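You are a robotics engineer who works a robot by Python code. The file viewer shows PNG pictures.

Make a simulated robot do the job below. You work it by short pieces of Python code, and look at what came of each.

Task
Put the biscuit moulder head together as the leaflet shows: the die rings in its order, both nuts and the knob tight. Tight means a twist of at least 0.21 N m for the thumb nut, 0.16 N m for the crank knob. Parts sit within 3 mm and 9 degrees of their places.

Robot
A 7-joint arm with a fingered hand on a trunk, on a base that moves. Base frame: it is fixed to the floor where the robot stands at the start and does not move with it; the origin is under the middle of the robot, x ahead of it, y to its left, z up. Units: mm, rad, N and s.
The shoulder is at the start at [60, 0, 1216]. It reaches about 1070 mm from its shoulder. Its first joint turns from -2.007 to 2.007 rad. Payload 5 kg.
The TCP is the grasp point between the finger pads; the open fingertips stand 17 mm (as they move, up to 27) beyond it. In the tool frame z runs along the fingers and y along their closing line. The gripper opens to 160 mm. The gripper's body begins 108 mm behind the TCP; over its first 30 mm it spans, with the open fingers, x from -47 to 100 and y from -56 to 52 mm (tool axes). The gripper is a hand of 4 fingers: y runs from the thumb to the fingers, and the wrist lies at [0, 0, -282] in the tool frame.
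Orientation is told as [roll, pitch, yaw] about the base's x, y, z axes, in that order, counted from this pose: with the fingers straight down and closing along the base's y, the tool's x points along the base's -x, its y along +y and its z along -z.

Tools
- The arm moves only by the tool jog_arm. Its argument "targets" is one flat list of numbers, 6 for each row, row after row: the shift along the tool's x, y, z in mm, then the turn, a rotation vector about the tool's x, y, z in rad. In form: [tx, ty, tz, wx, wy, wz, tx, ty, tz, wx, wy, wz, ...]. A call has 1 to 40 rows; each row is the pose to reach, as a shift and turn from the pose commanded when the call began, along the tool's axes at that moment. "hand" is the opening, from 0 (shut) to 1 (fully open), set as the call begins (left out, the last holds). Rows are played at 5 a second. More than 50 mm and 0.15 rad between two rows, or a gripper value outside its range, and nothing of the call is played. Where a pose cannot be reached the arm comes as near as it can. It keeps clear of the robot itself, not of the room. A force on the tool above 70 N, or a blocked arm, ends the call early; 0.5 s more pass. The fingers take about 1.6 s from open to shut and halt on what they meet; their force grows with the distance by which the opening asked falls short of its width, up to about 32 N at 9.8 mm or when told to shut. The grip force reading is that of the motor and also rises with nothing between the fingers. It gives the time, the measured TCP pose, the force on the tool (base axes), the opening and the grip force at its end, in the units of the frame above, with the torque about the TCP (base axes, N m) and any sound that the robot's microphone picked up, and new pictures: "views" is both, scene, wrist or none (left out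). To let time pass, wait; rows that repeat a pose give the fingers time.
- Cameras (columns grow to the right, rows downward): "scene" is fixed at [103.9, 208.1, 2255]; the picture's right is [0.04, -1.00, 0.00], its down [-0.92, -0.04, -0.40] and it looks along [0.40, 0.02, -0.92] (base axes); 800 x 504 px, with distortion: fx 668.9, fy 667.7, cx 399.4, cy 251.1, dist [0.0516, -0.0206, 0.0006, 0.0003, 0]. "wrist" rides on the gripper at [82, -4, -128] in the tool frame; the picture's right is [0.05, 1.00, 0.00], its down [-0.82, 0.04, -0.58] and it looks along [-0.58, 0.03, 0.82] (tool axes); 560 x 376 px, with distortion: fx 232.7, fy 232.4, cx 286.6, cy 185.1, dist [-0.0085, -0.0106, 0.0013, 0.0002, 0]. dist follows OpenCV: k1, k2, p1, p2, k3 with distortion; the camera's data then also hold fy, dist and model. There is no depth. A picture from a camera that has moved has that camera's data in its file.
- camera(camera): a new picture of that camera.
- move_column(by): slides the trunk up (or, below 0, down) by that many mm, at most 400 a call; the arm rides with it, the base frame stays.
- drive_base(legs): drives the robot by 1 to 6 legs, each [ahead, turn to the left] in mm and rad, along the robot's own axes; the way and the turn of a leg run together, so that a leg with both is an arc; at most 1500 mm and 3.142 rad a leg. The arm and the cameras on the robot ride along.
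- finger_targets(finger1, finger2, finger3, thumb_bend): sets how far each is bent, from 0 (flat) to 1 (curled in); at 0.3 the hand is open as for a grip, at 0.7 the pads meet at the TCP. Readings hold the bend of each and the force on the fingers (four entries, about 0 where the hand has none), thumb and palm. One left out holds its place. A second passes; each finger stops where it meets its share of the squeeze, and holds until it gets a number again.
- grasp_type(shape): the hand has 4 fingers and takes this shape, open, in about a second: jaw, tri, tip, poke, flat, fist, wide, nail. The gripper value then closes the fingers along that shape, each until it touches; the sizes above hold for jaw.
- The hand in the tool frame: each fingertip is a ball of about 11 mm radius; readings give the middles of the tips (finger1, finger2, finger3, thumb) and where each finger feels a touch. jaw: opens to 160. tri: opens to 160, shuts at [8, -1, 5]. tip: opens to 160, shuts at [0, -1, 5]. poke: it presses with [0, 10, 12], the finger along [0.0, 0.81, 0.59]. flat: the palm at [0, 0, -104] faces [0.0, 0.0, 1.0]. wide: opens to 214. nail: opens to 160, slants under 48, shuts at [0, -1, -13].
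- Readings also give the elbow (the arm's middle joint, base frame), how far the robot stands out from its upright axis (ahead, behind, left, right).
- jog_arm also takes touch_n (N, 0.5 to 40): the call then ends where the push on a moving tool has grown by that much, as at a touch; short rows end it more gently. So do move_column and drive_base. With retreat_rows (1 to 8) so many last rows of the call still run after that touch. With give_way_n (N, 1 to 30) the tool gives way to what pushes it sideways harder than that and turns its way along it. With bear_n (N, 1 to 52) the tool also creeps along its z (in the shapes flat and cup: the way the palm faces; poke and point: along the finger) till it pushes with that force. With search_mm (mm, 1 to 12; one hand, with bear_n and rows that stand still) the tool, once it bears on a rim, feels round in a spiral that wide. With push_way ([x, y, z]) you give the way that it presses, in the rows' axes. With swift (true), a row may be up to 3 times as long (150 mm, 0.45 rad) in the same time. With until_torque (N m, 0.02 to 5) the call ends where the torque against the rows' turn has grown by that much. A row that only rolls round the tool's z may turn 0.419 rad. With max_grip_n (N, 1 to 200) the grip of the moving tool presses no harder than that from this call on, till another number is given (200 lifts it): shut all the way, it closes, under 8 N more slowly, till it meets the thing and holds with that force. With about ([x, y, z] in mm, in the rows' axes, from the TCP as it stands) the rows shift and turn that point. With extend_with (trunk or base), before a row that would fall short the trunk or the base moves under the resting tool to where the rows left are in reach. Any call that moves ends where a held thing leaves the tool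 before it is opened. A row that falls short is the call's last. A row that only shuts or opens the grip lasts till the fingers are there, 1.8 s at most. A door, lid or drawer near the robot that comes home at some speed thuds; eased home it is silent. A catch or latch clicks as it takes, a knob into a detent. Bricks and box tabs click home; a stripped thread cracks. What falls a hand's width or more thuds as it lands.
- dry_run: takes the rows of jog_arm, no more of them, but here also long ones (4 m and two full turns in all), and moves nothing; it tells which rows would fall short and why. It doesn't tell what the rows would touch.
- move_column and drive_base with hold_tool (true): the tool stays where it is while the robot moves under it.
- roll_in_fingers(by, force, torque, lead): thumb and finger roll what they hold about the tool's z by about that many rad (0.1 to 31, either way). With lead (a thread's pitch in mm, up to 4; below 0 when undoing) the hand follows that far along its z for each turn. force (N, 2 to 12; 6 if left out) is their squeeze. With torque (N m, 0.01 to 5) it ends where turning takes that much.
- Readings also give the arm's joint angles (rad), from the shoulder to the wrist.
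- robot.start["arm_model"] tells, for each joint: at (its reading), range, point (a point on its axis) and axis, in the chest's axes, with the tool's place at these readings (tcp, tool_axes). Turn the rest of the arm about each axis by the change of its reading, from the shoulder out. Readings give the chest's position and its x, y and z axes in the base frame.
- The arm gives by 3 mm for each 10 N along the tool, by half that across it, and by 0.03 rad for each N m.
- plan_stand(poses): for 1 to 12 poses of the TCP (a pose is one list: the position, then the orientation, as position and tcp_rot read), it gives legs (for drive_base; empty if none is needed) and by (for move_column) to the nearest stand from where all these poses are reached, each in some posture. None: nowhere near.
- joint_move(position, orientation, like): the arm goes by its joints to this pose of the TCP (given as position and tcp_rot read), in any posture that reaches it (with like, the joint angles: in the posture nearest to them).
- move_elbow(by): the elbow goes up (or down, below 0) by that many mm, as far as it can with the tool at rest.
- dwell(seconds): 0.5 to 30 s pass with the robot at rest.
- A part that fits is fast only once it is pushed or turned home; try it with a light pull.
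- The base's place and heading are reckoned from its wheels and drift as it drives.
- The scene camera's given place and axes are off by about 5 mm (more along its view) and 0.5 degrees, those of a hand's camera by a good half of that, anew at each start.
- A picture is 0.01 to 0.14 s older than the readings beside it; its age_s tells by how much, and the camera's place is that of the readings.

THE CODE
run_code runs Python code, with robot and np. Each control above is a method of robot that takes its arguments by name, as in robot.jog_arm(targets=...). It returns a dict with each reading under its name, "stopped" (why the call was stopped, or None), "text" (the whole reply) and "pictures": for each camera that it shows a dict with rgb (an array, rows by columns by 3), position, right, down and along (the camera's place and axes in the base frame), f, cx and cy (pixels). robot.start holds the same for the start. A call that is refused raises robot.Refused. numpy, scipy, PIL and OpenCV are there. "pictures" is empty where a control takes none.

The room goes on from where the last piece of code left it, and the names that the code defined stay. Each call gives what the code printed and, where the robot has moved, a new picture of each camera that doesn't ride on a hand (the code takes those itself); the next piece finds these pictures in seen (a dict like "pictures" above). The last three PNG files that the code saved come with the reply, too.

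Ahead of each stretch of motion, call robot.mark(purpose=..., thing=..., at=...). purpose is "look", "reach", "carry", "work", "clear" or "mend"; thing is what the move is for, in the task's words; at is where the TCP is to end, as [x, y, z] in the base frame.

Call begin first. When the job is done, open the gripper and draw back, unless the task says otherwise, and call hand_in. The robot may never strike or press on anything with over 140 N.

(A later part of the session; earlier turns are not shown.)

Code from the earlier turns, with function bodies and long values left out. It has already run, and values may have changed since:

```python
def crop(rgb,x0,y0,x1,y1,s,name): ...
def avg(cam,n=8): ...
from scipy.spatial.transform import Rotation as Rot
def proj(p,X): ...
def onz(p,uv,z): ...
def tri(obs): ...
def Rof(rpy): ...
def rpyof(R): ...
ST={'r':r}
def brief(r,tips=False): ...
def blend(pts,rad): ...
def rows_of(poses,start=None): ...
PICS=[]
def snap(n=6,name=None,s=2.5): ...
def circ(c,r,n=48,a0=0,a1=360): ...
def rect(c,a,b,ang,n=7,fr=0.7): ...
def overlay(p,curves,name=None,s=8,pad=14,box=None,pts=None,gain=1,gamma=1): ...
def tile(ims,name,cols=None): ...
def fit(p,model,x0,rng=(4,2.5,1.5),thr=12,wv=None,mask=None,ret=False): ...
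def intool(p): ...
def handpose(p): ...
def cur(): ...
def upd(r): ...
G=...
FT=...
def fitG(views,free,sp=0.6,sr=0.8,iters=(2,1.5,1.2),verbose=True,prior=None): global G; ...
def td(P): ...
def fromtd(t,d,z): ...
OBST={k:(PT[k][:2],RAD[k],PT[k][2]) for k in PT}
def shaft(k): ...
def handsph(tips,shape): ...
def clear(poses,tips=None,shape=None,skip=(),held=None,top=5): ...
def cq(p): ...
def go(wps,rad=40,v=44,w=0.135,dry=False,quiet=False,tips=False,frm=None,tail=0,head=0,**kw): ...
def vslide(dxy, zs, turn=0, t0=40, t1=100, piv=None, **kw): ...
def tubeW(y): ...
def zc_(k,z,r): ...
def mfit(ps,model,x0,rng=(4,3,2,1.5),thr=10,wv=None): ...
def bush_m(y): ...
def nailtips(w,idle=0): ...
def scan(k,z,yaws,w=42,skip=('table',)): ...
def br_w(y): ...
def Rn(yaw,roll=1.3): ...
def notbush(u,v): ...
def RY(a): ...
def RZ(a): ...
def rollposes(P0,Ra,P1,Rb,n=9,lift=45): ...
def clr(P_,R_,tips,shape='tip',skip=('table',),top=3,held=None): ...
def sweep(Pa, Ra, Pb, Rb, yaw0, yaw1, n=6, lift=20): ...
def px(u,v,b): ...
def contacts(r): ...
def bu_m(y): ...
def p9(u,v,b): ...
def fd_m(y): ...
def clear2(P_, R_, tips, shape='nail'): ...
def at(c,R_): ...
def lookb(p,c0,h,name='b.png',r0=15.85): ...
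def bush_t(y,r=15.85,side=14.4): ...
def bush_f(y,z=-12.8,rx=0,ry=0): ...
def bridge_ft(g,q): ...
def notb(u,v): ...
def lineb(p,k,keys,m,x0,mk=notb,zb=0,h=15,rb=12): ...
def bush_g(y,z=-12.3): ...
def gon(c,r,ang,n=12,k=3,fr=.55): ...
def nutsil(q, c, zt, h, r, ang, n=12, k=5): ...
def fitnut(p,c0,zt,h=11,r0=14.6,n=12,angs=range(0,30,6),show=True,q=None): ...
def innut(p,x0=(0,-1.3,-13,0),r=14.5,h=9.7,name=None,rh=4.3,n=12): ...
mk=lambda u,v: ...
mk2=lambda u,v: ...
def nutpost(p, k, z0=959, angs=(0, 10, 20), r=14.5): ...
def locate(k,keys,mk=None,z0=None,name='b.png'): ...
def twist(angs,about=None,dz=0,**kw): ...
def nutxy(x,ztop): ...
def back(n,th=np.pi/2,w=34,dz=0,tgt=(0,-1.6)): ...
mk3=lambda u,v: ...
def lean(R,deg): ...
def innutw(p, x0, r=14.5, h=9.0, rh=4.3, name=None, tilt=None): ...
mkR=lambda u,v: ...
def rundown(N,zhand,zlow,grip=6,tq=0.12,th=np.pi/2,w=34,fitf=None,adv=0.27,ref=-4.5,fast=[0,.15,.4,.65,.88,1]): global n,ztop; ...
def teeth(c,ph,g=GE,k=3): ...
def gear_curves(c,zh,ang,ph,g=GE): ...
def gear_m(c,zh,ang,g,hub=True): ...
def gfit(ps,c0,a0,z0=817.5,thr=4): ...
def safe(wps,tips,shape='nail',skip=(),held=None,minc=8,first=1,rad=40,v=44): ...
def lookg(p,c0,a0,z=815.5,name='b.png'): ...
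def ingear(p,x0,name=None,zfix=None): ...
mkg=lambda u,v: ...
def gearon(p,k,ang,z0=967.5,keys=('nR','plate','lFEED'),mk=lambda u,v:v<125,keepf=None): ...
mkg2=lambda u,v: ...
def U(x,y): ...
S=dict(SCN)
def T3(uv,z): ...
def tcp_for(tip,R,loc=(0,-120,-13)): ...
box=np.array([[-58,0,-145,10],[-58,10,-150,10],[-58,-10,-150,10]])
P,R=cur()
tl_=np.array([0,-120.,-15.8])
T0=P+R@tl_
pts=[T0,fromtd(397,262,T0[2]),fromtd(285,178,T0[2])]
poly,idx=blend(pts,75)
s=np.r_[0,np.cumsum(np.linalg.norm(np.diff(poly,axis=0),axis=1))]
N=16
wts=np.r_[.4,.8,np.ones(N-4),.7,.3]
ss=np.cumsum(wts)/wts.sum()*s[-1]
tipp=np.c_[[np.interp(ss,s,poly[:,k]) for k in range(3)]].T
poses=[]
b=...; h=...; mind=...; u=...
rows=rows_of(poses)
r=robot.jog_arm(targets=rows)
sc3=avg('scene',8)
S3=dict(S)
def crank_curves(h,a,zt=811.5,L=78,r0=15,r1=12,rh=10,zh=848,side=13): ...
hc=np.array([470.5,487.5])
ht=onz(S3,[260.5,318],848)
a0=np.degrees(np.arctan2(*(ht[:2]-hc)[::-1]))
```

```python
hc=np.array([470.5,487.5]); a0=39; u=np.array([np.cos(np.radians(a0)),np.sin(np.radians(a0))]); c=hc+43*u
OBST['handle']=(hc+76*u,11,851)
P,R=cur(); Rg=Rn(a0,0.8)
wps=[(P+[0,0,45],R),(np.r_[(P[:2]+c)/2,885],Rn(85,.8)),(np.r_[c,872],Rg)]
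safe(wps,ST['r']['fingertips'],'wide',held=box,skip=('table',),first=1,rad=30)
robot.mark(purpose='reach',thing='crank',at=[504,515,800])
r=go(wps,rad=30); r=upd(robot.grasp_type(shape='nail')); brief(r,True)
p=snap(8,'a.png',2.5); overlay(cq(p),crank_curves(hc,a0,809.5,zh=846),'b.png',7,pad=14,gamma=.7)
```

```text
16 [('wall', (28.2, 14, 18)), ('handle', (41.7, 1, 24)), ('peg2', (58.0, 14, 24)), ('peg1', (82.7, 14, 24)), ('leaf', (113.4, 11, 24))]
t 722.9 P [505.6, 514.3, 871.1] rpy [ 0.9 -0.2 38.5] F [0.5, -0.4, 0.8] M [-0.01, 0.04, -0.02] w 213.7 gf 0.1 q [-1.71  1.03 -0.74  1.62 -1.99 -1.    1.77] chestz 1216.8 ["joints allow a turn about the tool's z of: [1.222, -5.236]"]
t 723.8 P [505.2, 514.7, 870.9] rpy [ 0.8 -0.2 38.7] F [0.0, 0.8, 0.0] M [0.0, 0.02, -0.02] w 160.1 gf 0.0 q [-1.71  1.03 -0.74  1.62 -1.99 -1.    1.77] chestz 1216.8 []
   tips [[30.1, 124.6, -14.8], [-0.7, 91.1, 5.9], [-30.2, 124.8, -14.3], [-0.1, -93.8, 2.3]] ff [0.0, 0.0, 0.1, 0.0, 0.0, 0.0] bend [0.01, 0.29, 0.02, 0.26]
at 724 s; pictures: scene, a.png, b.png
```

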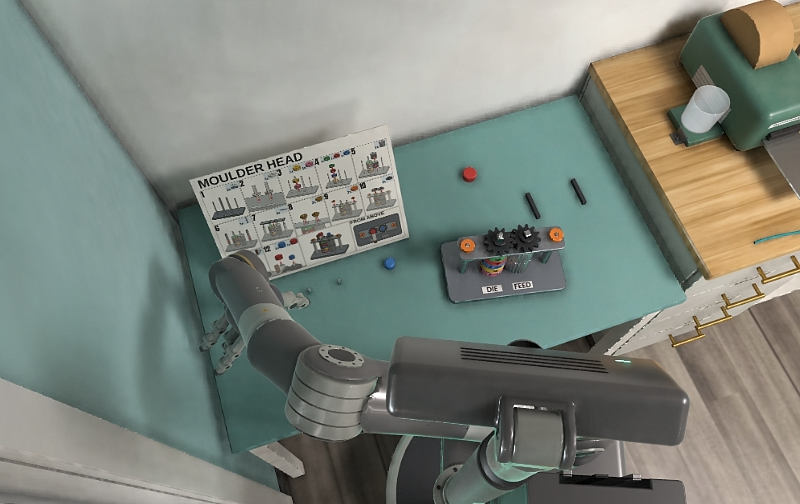

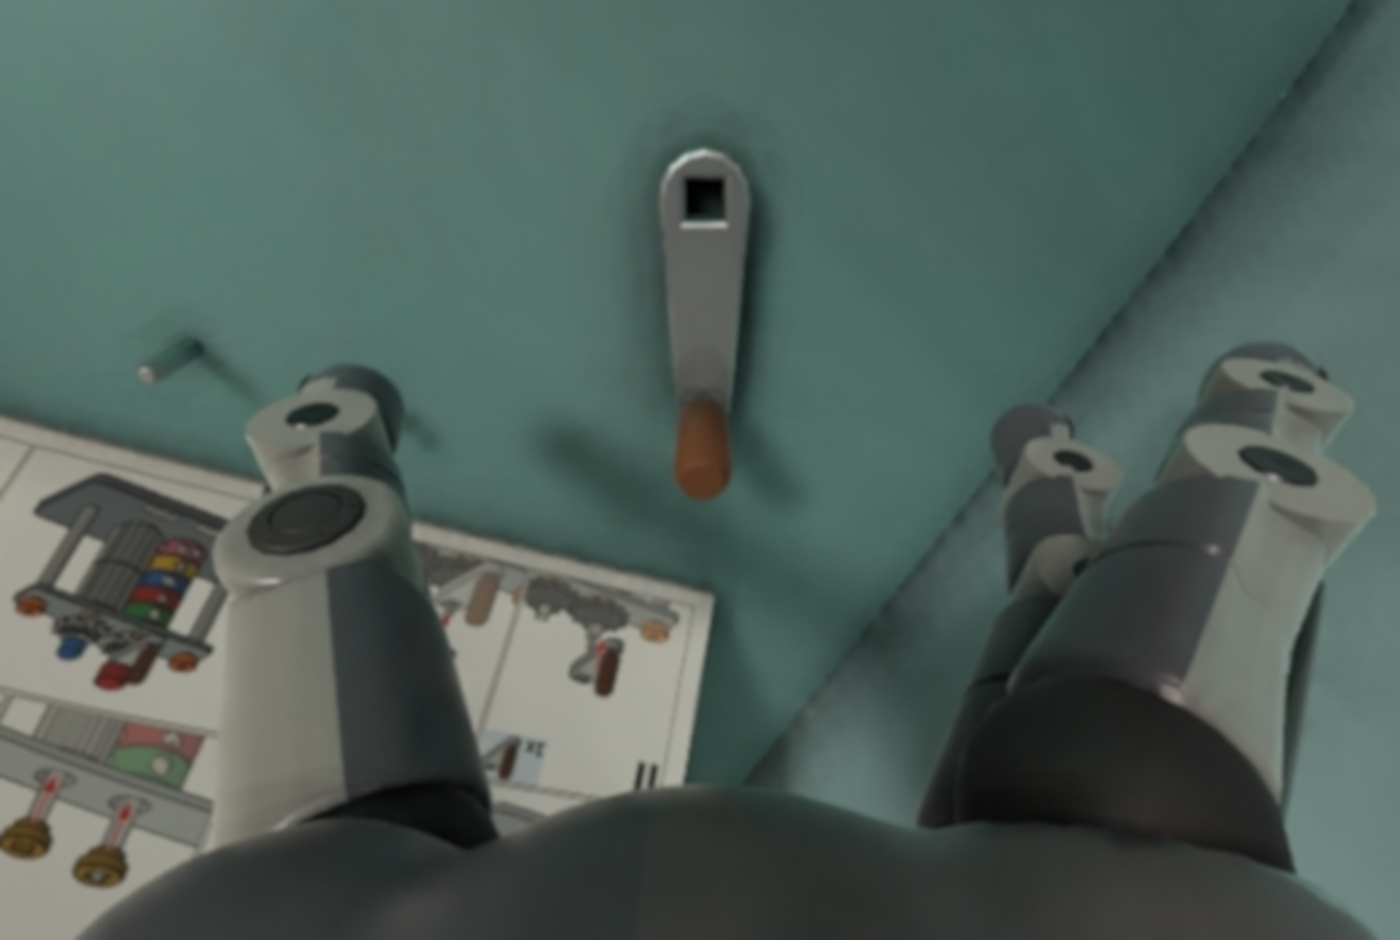

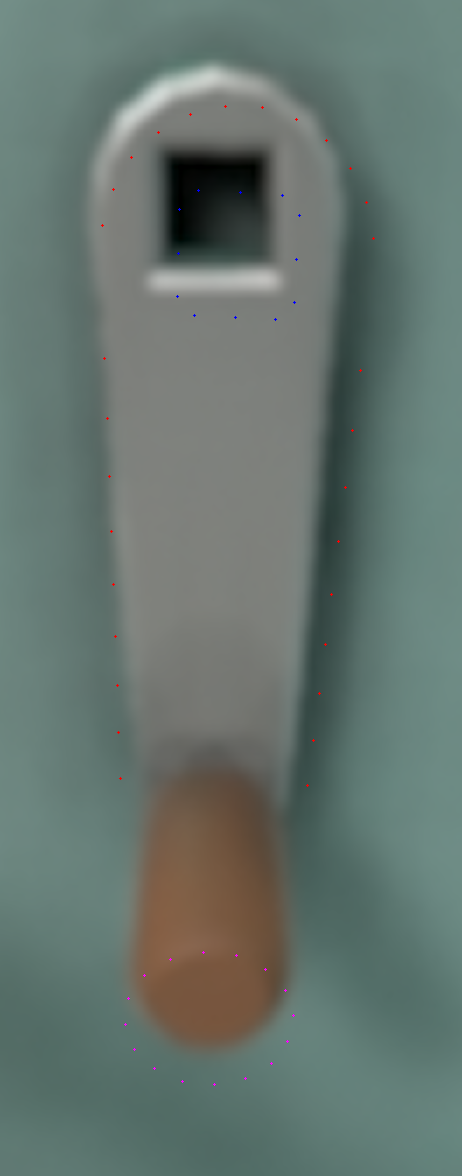

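```python
CK=dict(r0=14.2,sl=.04,side=12.6)
def crank_m(H,a,r0=14.2,sl=.04,side=12.6,smax=55):
    u=np.array([np.cos(np.radians(a)),np.sin(np.radians(a)),0]); v=np.array([-u[1],u[0],0]); H=np.array(H,float)
    s=np.linspace(6,smax,10)[:,None]; A=circ(H,r0,14,a+100,a+272); B=rect(H-[0,0,1],side,side,a,5,.6)
    return np.vstack([H+u*s+v*(r0-sl*s),H+u*s-v*(r0-sl*s),A[0],B[0]]),np.vstack([np.tile(-u,(10,1)),np.tile(u,(10,1)),A[1],B[1]])
p=PICS[-1]; q=cq(p); h0=onz(q,[705/2.5-.3,200/2.5-.3],809.5)
x,res,nn=fit(q,lambda y:crank_m([y[0],y[1],809],y[2],y[3],y[4],y[5]),[h0[0],h0[1],40,14,.04,12.6],rng=(3,2,1.5,1.2),thr=6); print(x,res,nn)
CK.update(r0=x[3],sl=x[4],side=x[5]); hc=x[:2]; a0=x[2]; u=np.array([np.cos(np.radians(a0)),np.sin(np.radians(a0))])
X,e=tri([(q,np.array([702.5/2.5-.3,478/2.5-.3])),(S3,np.array([245+165/11-.5,305+148/11-.5]))]); print('handle top',X,e,(X[:2]-hc)@u)
overlay(q,[crank_m([*hc,809],a0,**CK)[0],circ(X,9.5,16)[0],circ([*X[:2],809.5],9.5,16)[0]],'b.png',7,pad=14,gamma=.7)
Ph,Rh=handpose(p); print(Ph,np.degrees(rpyof(Rh)),Rh.T@(np.r_[hc,809]-Ph))
```

```text
[468.67 482.92  40.83  13.81   0.05  11.83] 0.13191122891035612 54
handle top [531.89 537.72 838.2 ] [array([ 0.13, -0.01]), array([ 0.04, -0.03])] 83.6707731191795
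[504.65 514.02 870.6 ] [ 0.82 -0.16 38.77] [47.7  -2.59 61.43]
at 724 s; pictures: b.png
```

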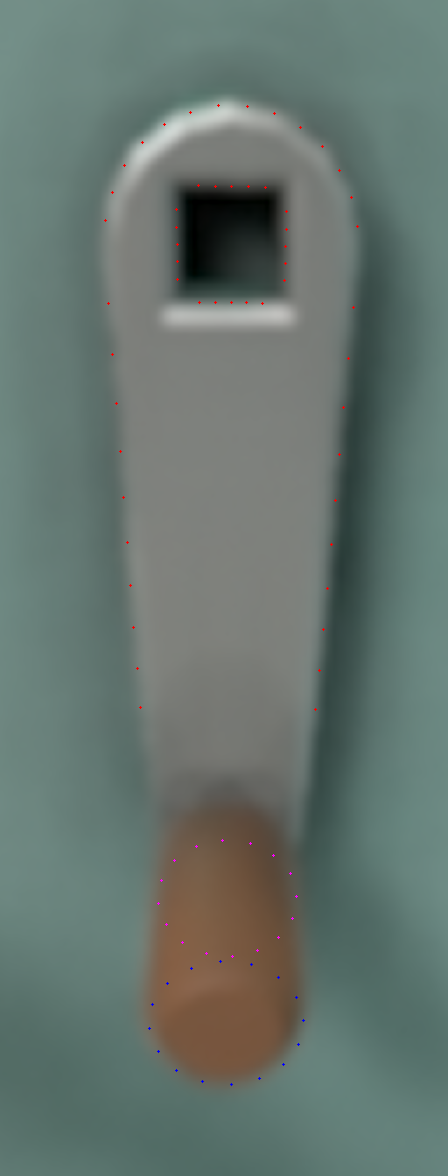

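```python
c=hc+44*u; OBST['handle']=(hc+78*u,10,851); Rg=Rn(a0+.1,0.9); P,R=cur()
dxy=c-(Ph+Rg@[0,-1.4,0])[:2]; print(dxy)
poses=[(P+[dxy[0]*f,dxy[1]*f,-z],Rg) for f,z in ((.3,2),(.6,5),(1,9),(1,14),(1,20),(1,28),(1,38),(1,46),(1,50))]
r=robot.jog_arm(targets=rows_of(poses),hand=35/160); ST['cR']=Rg; upd(r); brief(r,True)
p=snap(6); q=cq(p)
def lookc(p,h0,a0,z=809,name='b.png'):
    q=cq(p); x,res,nn=fit(q,lambda y:crank_m([y[0],y[1],z],y[2],**CK,smax=30),[h0[0],h0[1],a0],rng=(5,3,2,1.5,1.2),thr=6); Ph,Rh=handpose(p)
    print(np.round(x,1),round(res,2),nn,'hand',np.round(Ph,1),np.round(np.degrees(rpyof(Rh)),1),'hole in tool',np.round(Rh.T@(np.r_[x[:2],z]-Ph),1))
    overlay(q,[crank_m([*x[:2],z],x[2],**CK)[0]],name,5,pad=24,gamma=.7); return x,Ph,Rh
x,Ph,Rh=lookc(p,hc,a0); u=np.array([np.cos(np.radians(x[2])),np.sin(np.radians(x[2]))]); dxy=x[:2]+44*u-(Ph+Rh@[0,-1.4,0])[:2]; print(dxy)
if np.linalg.norm(dxy)<5:
    r=vslide(dxy,[5,10,15,18,19,20,21,22,23,24,25,26],touch_n=3.5); brief(r,True); contacts(r)
    p=snap(6,'a.png',2.5); x,Ph,Rh=lookc(p,hc,a0)
```

```text
[-3.61 -1.27]
t 726.0 P [501.5, 514.7, 821.1] rpy [ 1.3 -0.6 40.9] F [1.1, 0.4, -0.1] M [0.02, 0.01, 0.0] w 46.0 gf 3.0 q [-1.69  1.1  -0.68  1.6  -1.95 -0.91  1.67] chestz 1216.8 ["joints allow a turn about the tool's z of: [1.396, -5.061]"]
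   tips [[30.1, 124.6, -14.8], [0.1, 28.6, -11.5], [-30.2, 124.8, -14.3], [-0.4, -34.2, -12.9]] ff [0.0, 0.1, 0.0, 0.0, 0.0, 0.0] bend [0.01, 0.66, 0.02, 0.95]
[470.1 484.3  40.9] 0.11 54 hand [502.1 515.4 820.9] [ 1.3 -0.4 40.8] hole in tool [44.5 -2.9 11.5]
[ 0.39 -1.16]
t 729.2 P [501.8, 512.9, 799.1] rpy [ 1.3 -0.5 40.8] F [-0.8, -0.8, 0.9] M [-0.03, -0.01, -0.02] w 35.4 gf 0.1 q [-1.67  1.14 -0.66  1.59 -1.93 -0.88  1.65] chestz 1216.8 ['touch: [-, -, -, [0.3, -29.7, -1.6]]', "joints allow a turn about the tool's z of: [1.396, -5.061]", "stopped in row 12: the force on the tool changed by as much as was asked; the commanded pose now lies on the row's line, as far along as the tool got"]
   tips [[30.1, 124.6, -14.8], [-0.6, 27.9, -11.9], [-29.8, 125.2, -15.3], [0.2, -30.6, -14.0]] ff [0.1, 0.0, 0.0, 0.1, 1.1, 0.1] bend [0.01, 0.66, 0.02, 0.51]
  finger 3 offset [ -0.76   0.9  -12.38] down deg 85 at [520.99 490.19 800.04]
[467.7 483.5  40.7] 0.25 53 hand [499.8 512.9 797.7] [ 1.1 -0.5 40.8] hole in tool [ 43.4  -1.  -11.7]
at 729 s; pictures: scene, a.png, b.png
```

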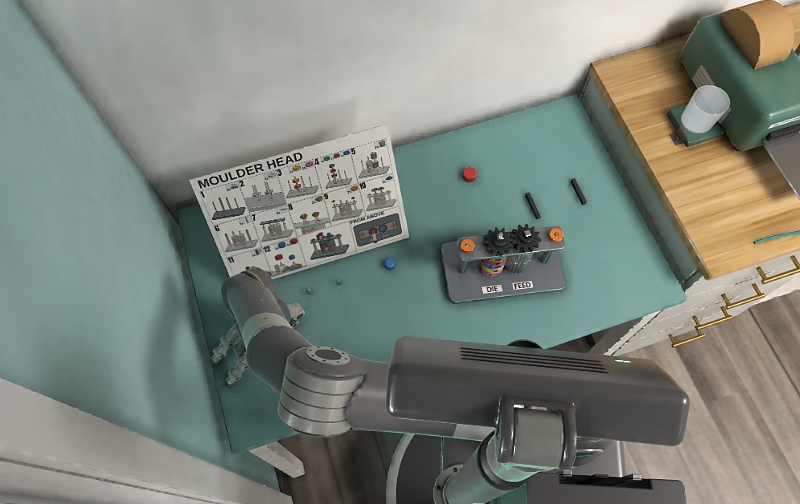

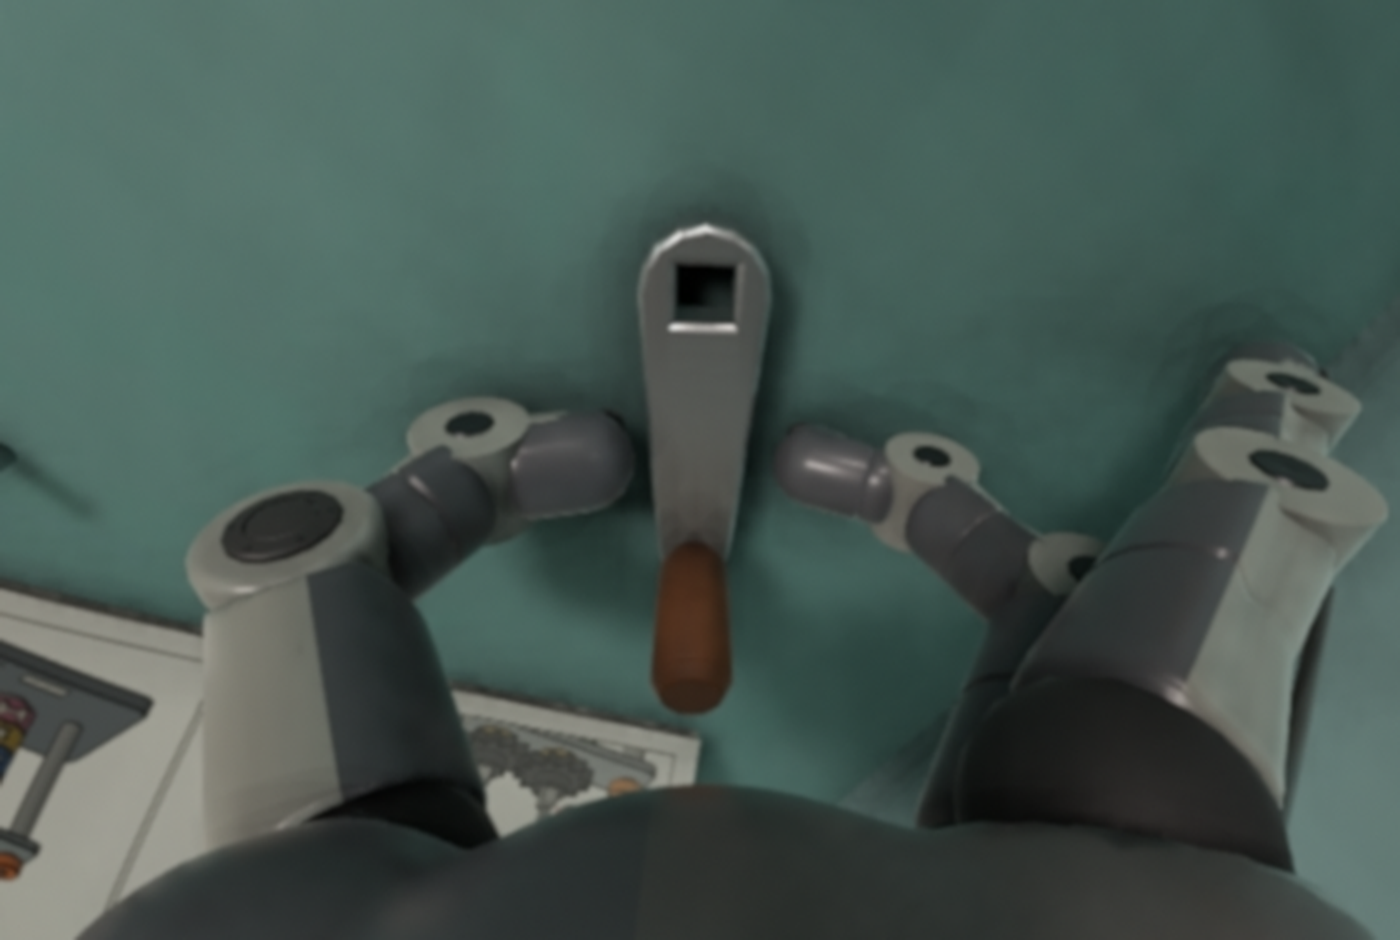

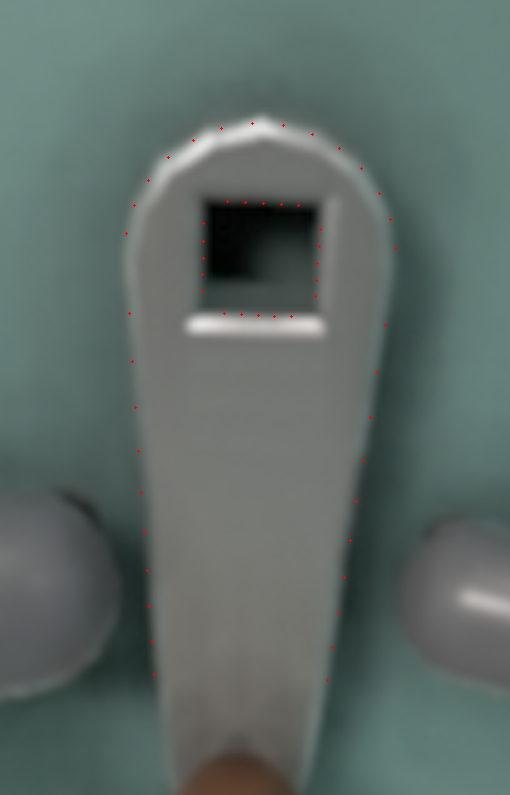

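```python
r=vslide([0,0],[1.0]*5,hand=0,max_grip_n=18); brief(r,True); contacts(r)
def incrank(p,x0,name=None,free=False):
    t=intool(p)
    def m(y):
        X,T=crank_m([0,0,0],180,**CK,smax=30); X=X*[1,-1,-1]; T=T*[1,-1,-1]; Rt=Rot.from_euler('z',y[3],degrees=True)
        return Rt.apply(X)+y[:3],Rt.apply(T)
    x,res,k=fit(t,m,list(x0[:4]),rng=(4,2.5,1.5,1.2),thr=6)
    xh,rh,kh=fit(t,lambda y:circ([y[0],y[1],-49.5],y[2],20,100,260),[x[0]-78,x[1],9],rng=(5,3,1.5),thr=6)
    print('in hand',np.round(x,2),round(res,2),k,'hole ray',np.round(proj(t,x[:3]),1),'handle top',np.round(xh,1),np.round(proj(t,[xh[0]-xh[2],xh[1],-49.5]),1))
    return x,overlay(t,[m(x)[0],circ([xh[0],xh[1],-49.5],xh[2],20,100,260)[0]],name,4,box=[235,80,330,295],gamma=.7)
p=snap(6); x0,i0=incrank(p,(43.4,-1,-12.5,0))
robot.mark(purpose='carry',thing='crank',at=[647,21,972]); OBST.pop('handle',None)
r=vslide([0,0],[-2,-6,-12,-20,-20,-20]); brief(r,True); contacts(r)
p=snap(6); x1,i1=incrank(p,x0); tile([i0,i1],'b.png')
```

```text
t 730.7 P [502.1, 512.9, 797.9] rpy [ 1.5 -0.5 40.9] F [-1.6, 1.0, 2.9] M [0.31, 0.22, 0.0] w 17.7 gf 17.7 q [-1.67  1.14 -0.66  1.59 -1.93 -0.88  1.64] chestz 1216.8 ['mean force: [0.34, -0.22, 2.28]', 'touch: [[30.0, 116.6, 0.3], [1.8, 9.9, -11.9], [-29.5, 115.2, 1.7], [0.4, -14.6, -12.6]]', "joints allow a turn about the tool's z of: [1.396, -5.061]"]
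   tips [[30.5, 115.9, -7.5], [0.0, 16.2, -12.3], [-29.4, 114.8, -7.1], [-0.6, -23.2, -15.5]] ff [1.6, 14.1, 1.4, 0.1, 14.1, 0.0] bend [0.09, 0.72, 0.1, 0.55]
  finger 0 offset [-0.16  1.06 -7.77] down deg 82 at [403.14 581.43 800.36]
  finger 1 offset [ 2.76 -5.93 -0.58] down deg 5 at [494.38 518.9  810.04]
  finger 2 offset [-0.28  0.59 -8.79] down deg 86 at [449.05 619.33 799.46]
  finger 3 offset [-6.41  5.92 -2.68] down deg 17 at [511.48 501.28 810.11]
in hand [ 42.82  -1.69 -11.4   -0.31] 0.31 54 hole ray [280.3 119.1] handle top [-39.1  -1.4   7.5] [273.5 286.2]
t 732.0 P [500.1, 513.4, 816.9] rpy [ 1.3 -0.6 40.8] F [-0.4, -0.1, -0.8] M [-0.03, 0.0, -0.01] w 16.8 gf 17.9 q [-1.69  1.11 -0.68  1.6  -1.94 -0.9   1.66] chestz 1216.8 ['mean force: [0.03, 0.08, -0.5]', 'touch: [-, [1.4, 9.9, -11.9], -, [1.5, -13.5, -12.2]]', "joints allow a turn about the tool's z of: [1.396, -5.061]"]
   tips [[29.2, 95.1, 5.1], [0.0, 16.2, -12.3], [-30.5, 95.4, 3.9], [0.1, -22.9, -13.1]] ff [0.0, 14.6, 0.0, 0.0, 14.3, 0.0] bend [0.27, 0.72, 0.27, 0.55]
  finger 1 offset [ 3.05 -5.67 -0.56] down deg 5 at [492.66 519.69 829.01]
  finger 3 offset [-7.21  6.22 -0.7 ] down deg 4 at [507.88 501.91 828.77]
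in hand [ 42.7   -1.63 -11.1    0.01] 0.33 46 hole ray [280.4 119.2] handle top [-38.4  -1.5   7.3] [273.3 285.4]
at 732 s; pictures: scene, b.png
```

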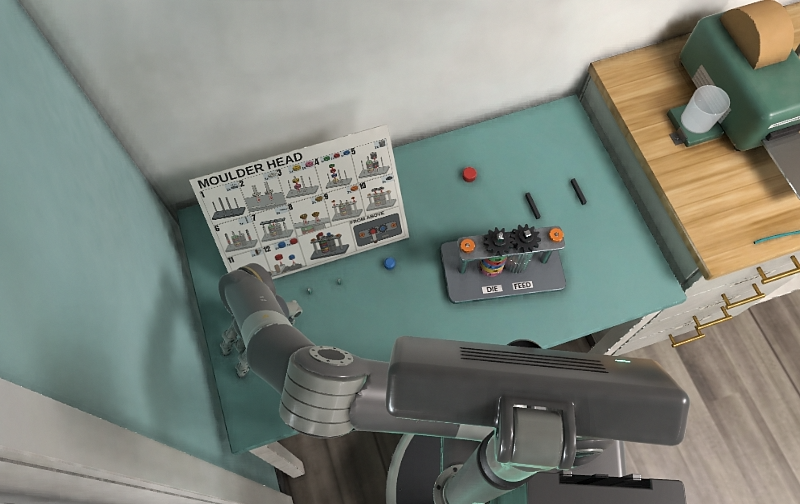

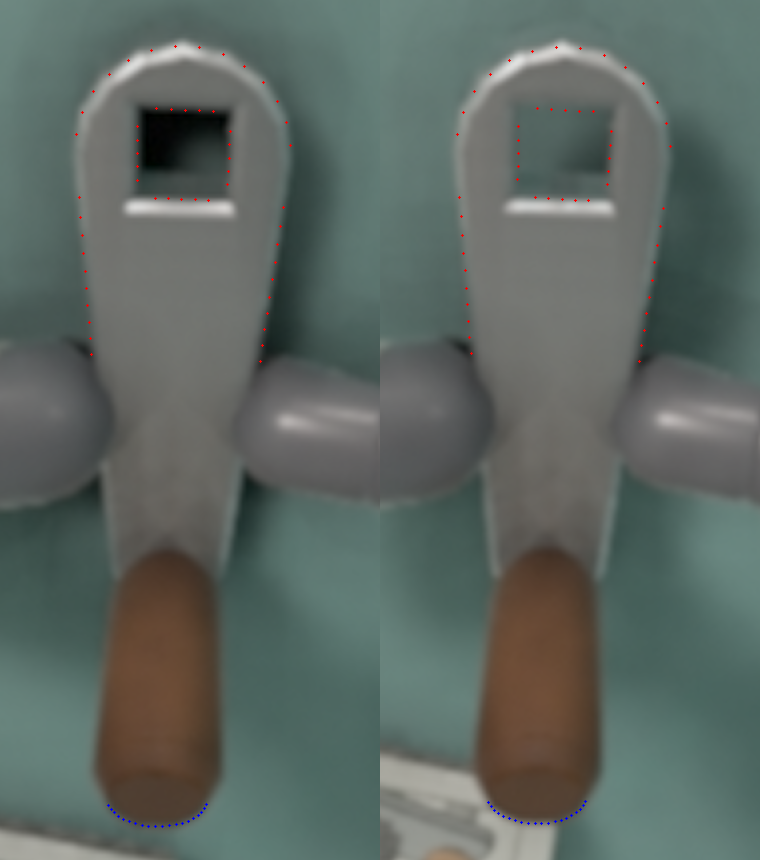

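```python
import inspect
print(OBST)
print(cur())
```

```text
{'cap': (array([689.3, 263.3]), 13, 817), 'knob': (array([935.09,  78.78]), 16, np.float64(816.0)), 'die': (array([690.01,  29.06]), 8.5, 999), 'feed': (array([700.15, -27.9 ]), 8.5, 986), 'pL': (array([678.42,  94.24]), 4, 962), 'pR': (array([711.75, -93.08]), 4, 962), 'stack': (array([690.01,  29.06]), 28.5, 935), 'fstack': (array([700.15, -27.9 ]), 28, 935), 'sL': (array([678.42,  94.24]), 9, 933), 'sR': (array([711.75, -93.08]), 9, 935), 'B0': (array([709.97, -83.11]), 28, 945), 'B1': (array([706.25, -62.19]), 28, 945), 'B2': (array([702.53, -41.26]), 28, 945), 'B3': (array([698.8 , -20.34]), 28, 945), 'B4': (array([695.08,   0.58]), 28, 945), 'B5': (array([691.36,  21.5 ]), 28, 945), 'B6': (array([687.64,  42.42]), 28, 945), 'B7': (array([683.92,  63.34]), 28, 945), 'B8': (array([680.19,  84.26]), 28, 945), 'peg1': (array([639., 375.]), 4.5, 824), 'peg2': (array([612., 440.]), 4.5, 824), 'bushD': (array([690.01,  29.06]), 17, 952), 'bushF': (array([700.15, -27.9 ]), 17, 952), 'nutLf': (array([678.42,  94.24]), 15, 958), 'nutRf': (array([711.75, -93.08]), 15, 958), 'gearF': (array([700.15, -27.9 ]), 33, 964), 'hubF': (array([700.15, -27.9 ]), 15, 973), 'gearD': (array([690.01,  29.06]), 33, 964), 'hubD': (array([690.01,  29.06]), 15, 973)}
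(array([500.1, 513.4, 816.9]), array([[-0.76, -0.66, -0.01],
       [-0.66,  0.76,  0.01],
       [ 0.  ,  0.02, -1.  ]]))
at 732 s; pictures: none, as the robot has not moved
```

```python
S=avg('scene')
print(type(S))
rgb=S['rgb'] if isinstance(S,dict) else S
crop(rgb,0,0,800,504,2,'a.png')
p=snap(6,'b.png',2.5)
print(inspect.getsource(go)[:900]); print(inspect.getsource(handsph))
```

```text
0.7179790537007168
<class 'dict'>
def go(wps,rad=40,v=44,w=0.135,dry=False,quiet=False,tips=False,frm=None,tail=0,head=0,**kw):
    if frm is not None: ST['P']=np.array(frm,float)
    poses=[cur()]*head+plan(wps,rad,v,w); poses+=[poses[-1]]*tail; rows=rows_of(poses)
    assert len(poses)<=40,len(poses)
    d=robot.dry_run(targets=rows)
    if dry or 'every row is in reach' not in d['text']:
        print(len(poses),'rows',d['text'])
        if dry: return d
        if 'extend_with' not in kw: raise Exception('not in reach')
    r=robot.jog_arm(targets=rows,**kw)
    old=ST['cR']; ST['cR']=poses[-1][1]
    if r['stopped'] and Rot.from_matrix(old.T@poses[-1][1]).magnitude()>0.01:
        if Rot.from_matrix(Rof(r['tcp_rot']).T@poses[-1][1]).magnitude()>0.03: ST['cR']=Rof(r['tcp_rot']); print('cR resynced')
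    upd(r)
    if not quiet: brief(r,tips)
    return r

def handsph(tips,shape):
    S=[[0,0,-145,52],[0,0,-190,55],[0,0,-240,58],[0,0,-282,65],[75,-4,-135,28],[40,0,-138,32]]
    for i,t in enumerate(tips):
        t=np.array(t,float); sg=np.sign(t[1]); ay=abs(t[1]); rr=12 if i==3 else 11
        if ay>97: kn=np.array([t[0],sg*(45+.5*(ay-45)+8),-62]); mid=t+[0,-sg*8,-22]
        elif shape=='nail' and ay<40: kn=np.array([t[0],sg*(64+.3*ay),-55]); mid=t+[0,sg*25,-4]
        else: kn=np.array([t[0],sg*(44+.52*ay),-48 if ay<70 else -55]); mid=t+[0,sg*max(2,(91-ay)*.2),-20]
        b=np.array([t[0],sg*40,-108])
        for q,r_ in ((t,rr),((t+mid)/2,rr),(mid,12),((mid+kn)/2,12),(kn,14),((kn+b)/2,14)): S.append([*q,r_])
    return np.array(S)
at 732 s; pictures: a.png, b.png
```

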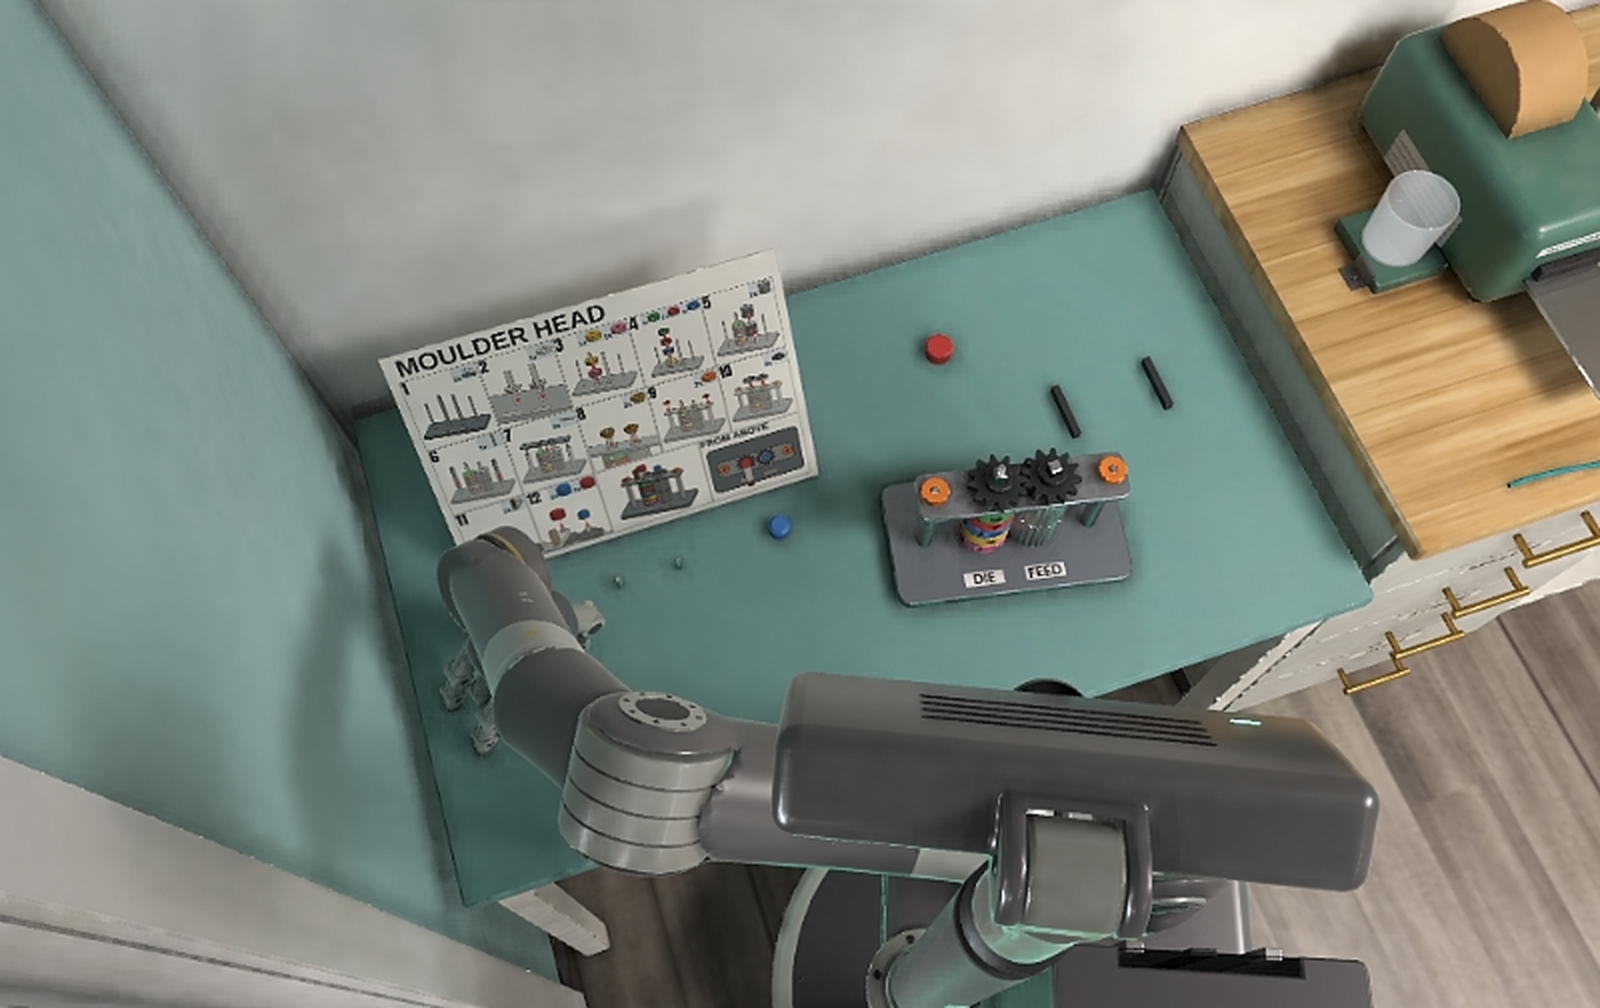

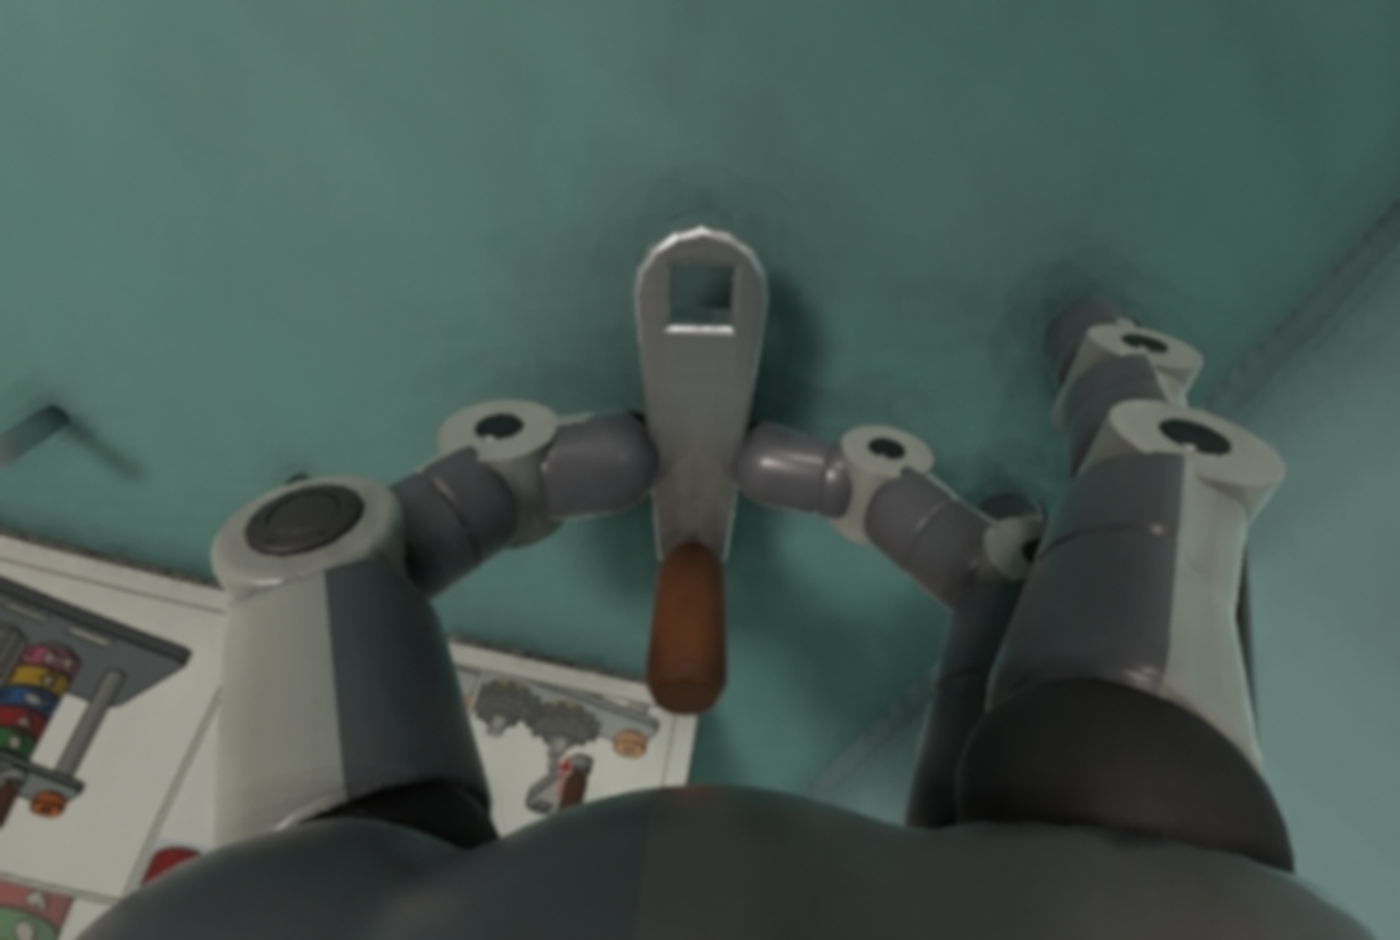

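```python
P,R=cur()
held=np.array([[43,-1.6,-6.5,15],[20,-1.6,-6.5,13],[-15,-1.6,-6.5,12],[-35,-1.6,-6.5,12],[-35,-1.6,-40,10]])
print(clr(P,R,nailtips(17,0),'nail',top=4), td(P[None]))
s=shaft('die'); Rd=Rn(190.1,1.3); Pd=np.r_[s[:2],0]-Rd@np.array([43,-1.6,0]); Pd[2]=1016; print(s,Pd)
for z in (1016,972): print(z,clr([Pd[0],Pd[1],z],Rd,nailtips(17,0),'nail',top=5))
wps=[([505,490,880],Rn(42)),([530,330,1010],Rn(85)),([580,160,1045],Rn(140)),([Pd[0]-6,Pd[1]+8,1040],Rn(188)),(Pd,Rd)]
try: safe(wps,nailtips(17,0),held=held,v=28,skip=('table',))
except Exception as e: print(e)
d=go(wps,v=28,dry=True)
```

```text
[('wall', 22.5, 18), ('peg2', 65.1, 28), ('leaf', 114.2, 26), ('peg1', 115.6, 28)] [[299.45 213.25]]
[690.01  29.06 982.65] [ 647.96   19.95 1016.  ]
1016 [('die', 37.2, 24), ('feed', 47.6, 14), ('hubD', 52.9, 12), ('gearD', 54.9, 12), ('hubF', 55.2, 14)]
972 [('gearD', 13.7, 12), ('gearF', 15.8, 14), ('pR', 18.3, 6), ('nutRf', 20.8, 6), ('hubF', 22.2, 14)]
26 [('die', (8.5, 24, 30)), ('wall', (32.1, 0, 18)), ('hubD', (34.5, 24, 30)), ('gearD', (43.5, 24, 30)), ('feed', (46.5, 24, 30))]
26 rows every row is in reach
fingertips at the last pose, as now bent (base frame): [[694.0, -71.0, 1010.0], [651.0, 1.0, 1026.0], [635.0, -81.0, 1011.0], [644.0, 40.0, 1027.0]]
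at 732 s; pictures: scene
```

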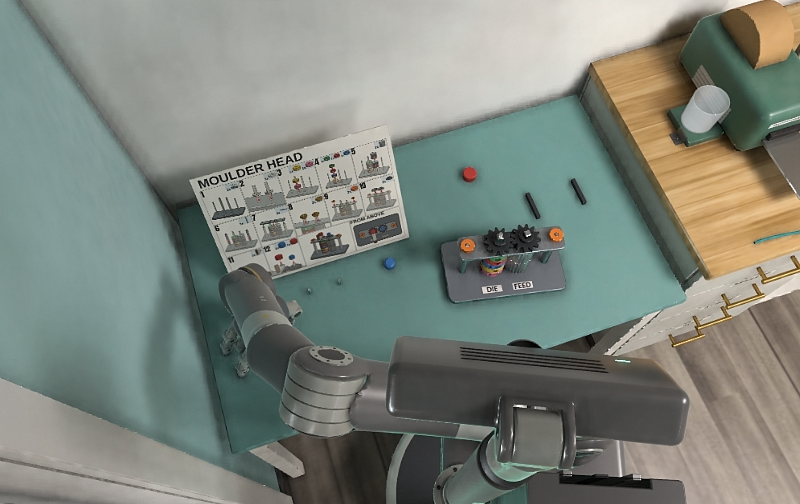

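```python
robot.mark(purpose="carry",thing="crank",at=[648,20,972])
r=upd(robot.finger_targets(finger1=0,finger3=0)); brief(r,True)
assert r['finger_force']>12 and r['gripper_width']>14
p=snap(3); x1,im=incrank(p,[43,-1.6,-12.3,0])
assert abs(x1[0]-43)<3 and abs(x1[2]+12.3)<4
r=go(wps,v=28,tail=1,tips=True)
p=snap(6,'b.png',2.5); x1,im=incrank(p,x1,'a.png')
```

```text
t 733.0 P [499.7, 513.5, 816.8] rpy [ 1.3 -0.6 40.8] F [-0.2, 0.4, -0.3] M [-0.05, 0.01, 0.01] w 132.3 gf 14.5 q [-1.69  1.11 -0.68  1.6  -1.94 -0.9   1.66] chestz 1216.8 ['mean force: [0.06, 0.06, -0.54]', 'touch: [-, [0.9, 9.9, -12.6], -, [0.5, -14.0, -12.1]]']
   tips [[30.0, 121.2, -11.6], [0.0, 16.2, -12.3], [-30.9, 120.6, -10.6], [0.1, -22.9, -13.1]] ff [0.0, 14.6, 0.0, 0.0, 14.3, 0.0] bend [0.05, 0.72, 0.05, 0.55]
in hand [ 42.76  -1.67 -11.23  -0.01] 0.33 48 hole ray [280.4 119.1] handle top [-38.3  -1.5   7.3] [273.3 285.3]
t 738.8 P [647.2, 18.6, 1013.9] rpy [   0.8    0.1 -170.2] F [0.1, -0.5, -0.3] M [-0.02, 0.05, 0.02] w 134.2 gf 14.3 q [-1.02  0.24 -0.9   2.37 -2.66 -0.74 -1.64] chestz 1216.8 ['touch: [-, [0.2, 9.7, -11.7], -, [0.8, -13.8, -11.7]]', "joints allow a turn about the tool's z of: [5.061, -1.396]"]
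   tips [[29.6, 123.4, -12.9], [0.0, 16.2, -12.3], [-30.0, 122.7, -14.8], [0.1, -22.9, -13.1]] ff [0.1, 14.4, 0.0, 0.0, 14.0, 0.0] bend [0.03, 0.72, 0.03, 0.55]
in hand [42.67 -2.02 -9.72 -0.44] 0.26 45 hole ray [279.7 118.3] handle top [-38.8  -1.9   7.8] [272.6 286.2]
at 739 s; pictures: scene, b.png, a.png
```

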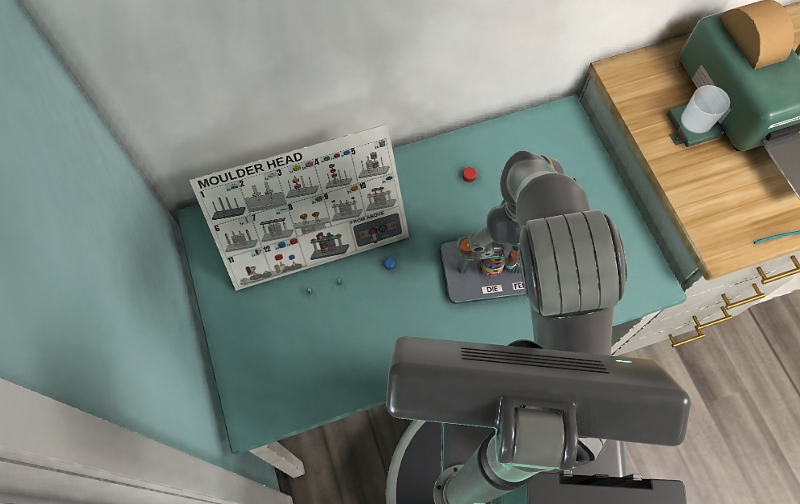

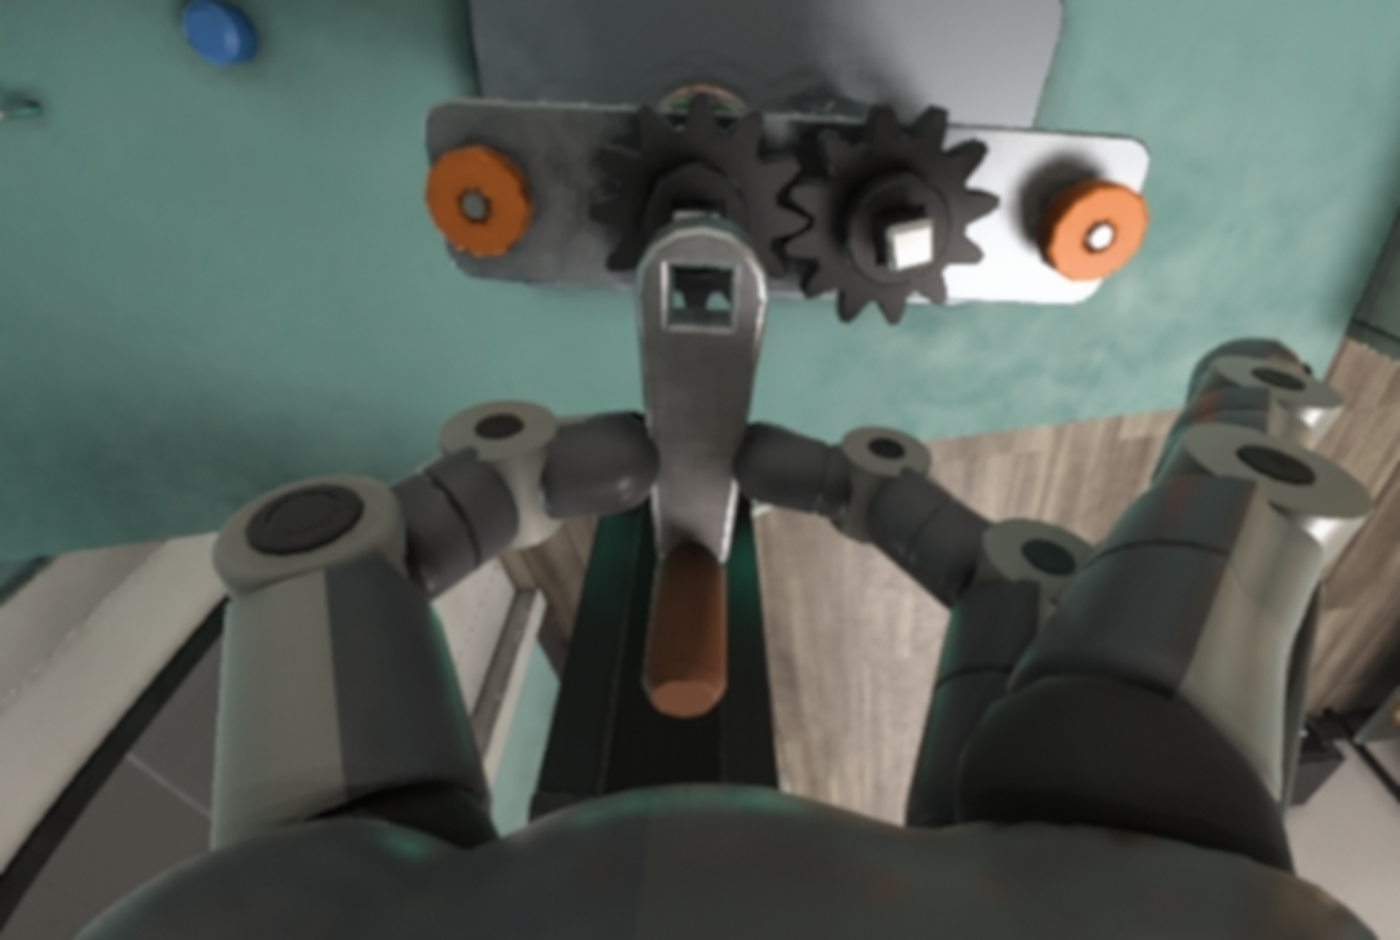

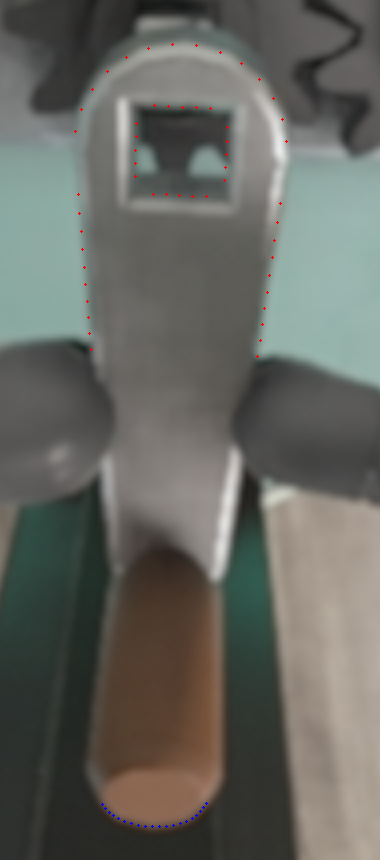

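```python
mk=lambda u,v: (v<128)&~((u>250)&(u<312)&(v>80))
fitG([(p,['Ftop','PLtop','PRtop','nR','nL','bridge','plate'],mk)],[],sp=1.5,sr=1.5,iters=(4,3,2,1.5,1.2))
Ph,Rh=handpose(p); print(np.round(Ph,1),np.round(np.degrees(rpyof(Rh)),2))
s=shaft('die')
for z in (969.5,982.6,995.2): print(z,np.round(Rh.T@(np.r_[s[:2],z]-Ph),2))
q=cq(p)
overlay(q,[FT[k](G,q)[0] for k in ['Ftop','PLtop','PRtop','nR','nL','bridge','Dtop','stud']],'a.png',5,box=[160,30,470,140],gamma=.6)
t=intool(p); print(t['position'])
crop(p['rgb'],245,70,315,150,12,'b.png')
```

```text
{}
dv [ 0.86 -0.38 -0.84 -0.14  0.6  -3.59] sd [0.27 0.25 0.14]
[('Ftop', 17, 0.6), ('PLtop', 12, 1.0), ('PRtop', 12, 0.3), ('nR', 17, 1.0), ('nL', 33, 0.8), ('bridge', 37, 0.5), ('plate', 16, 1.0)]
[ 646.9   17.8 1013. ] [   0.78   -0.17 -170.45]
969.5 [44.53 -4.53 43.28]
982.6 [44.49 -4.35 30.18]
995.2 [44.45 -4.18 17.58]
[  84.23   -0.74 -128.57]
at 739 s; pictures: a.png, b.png
```

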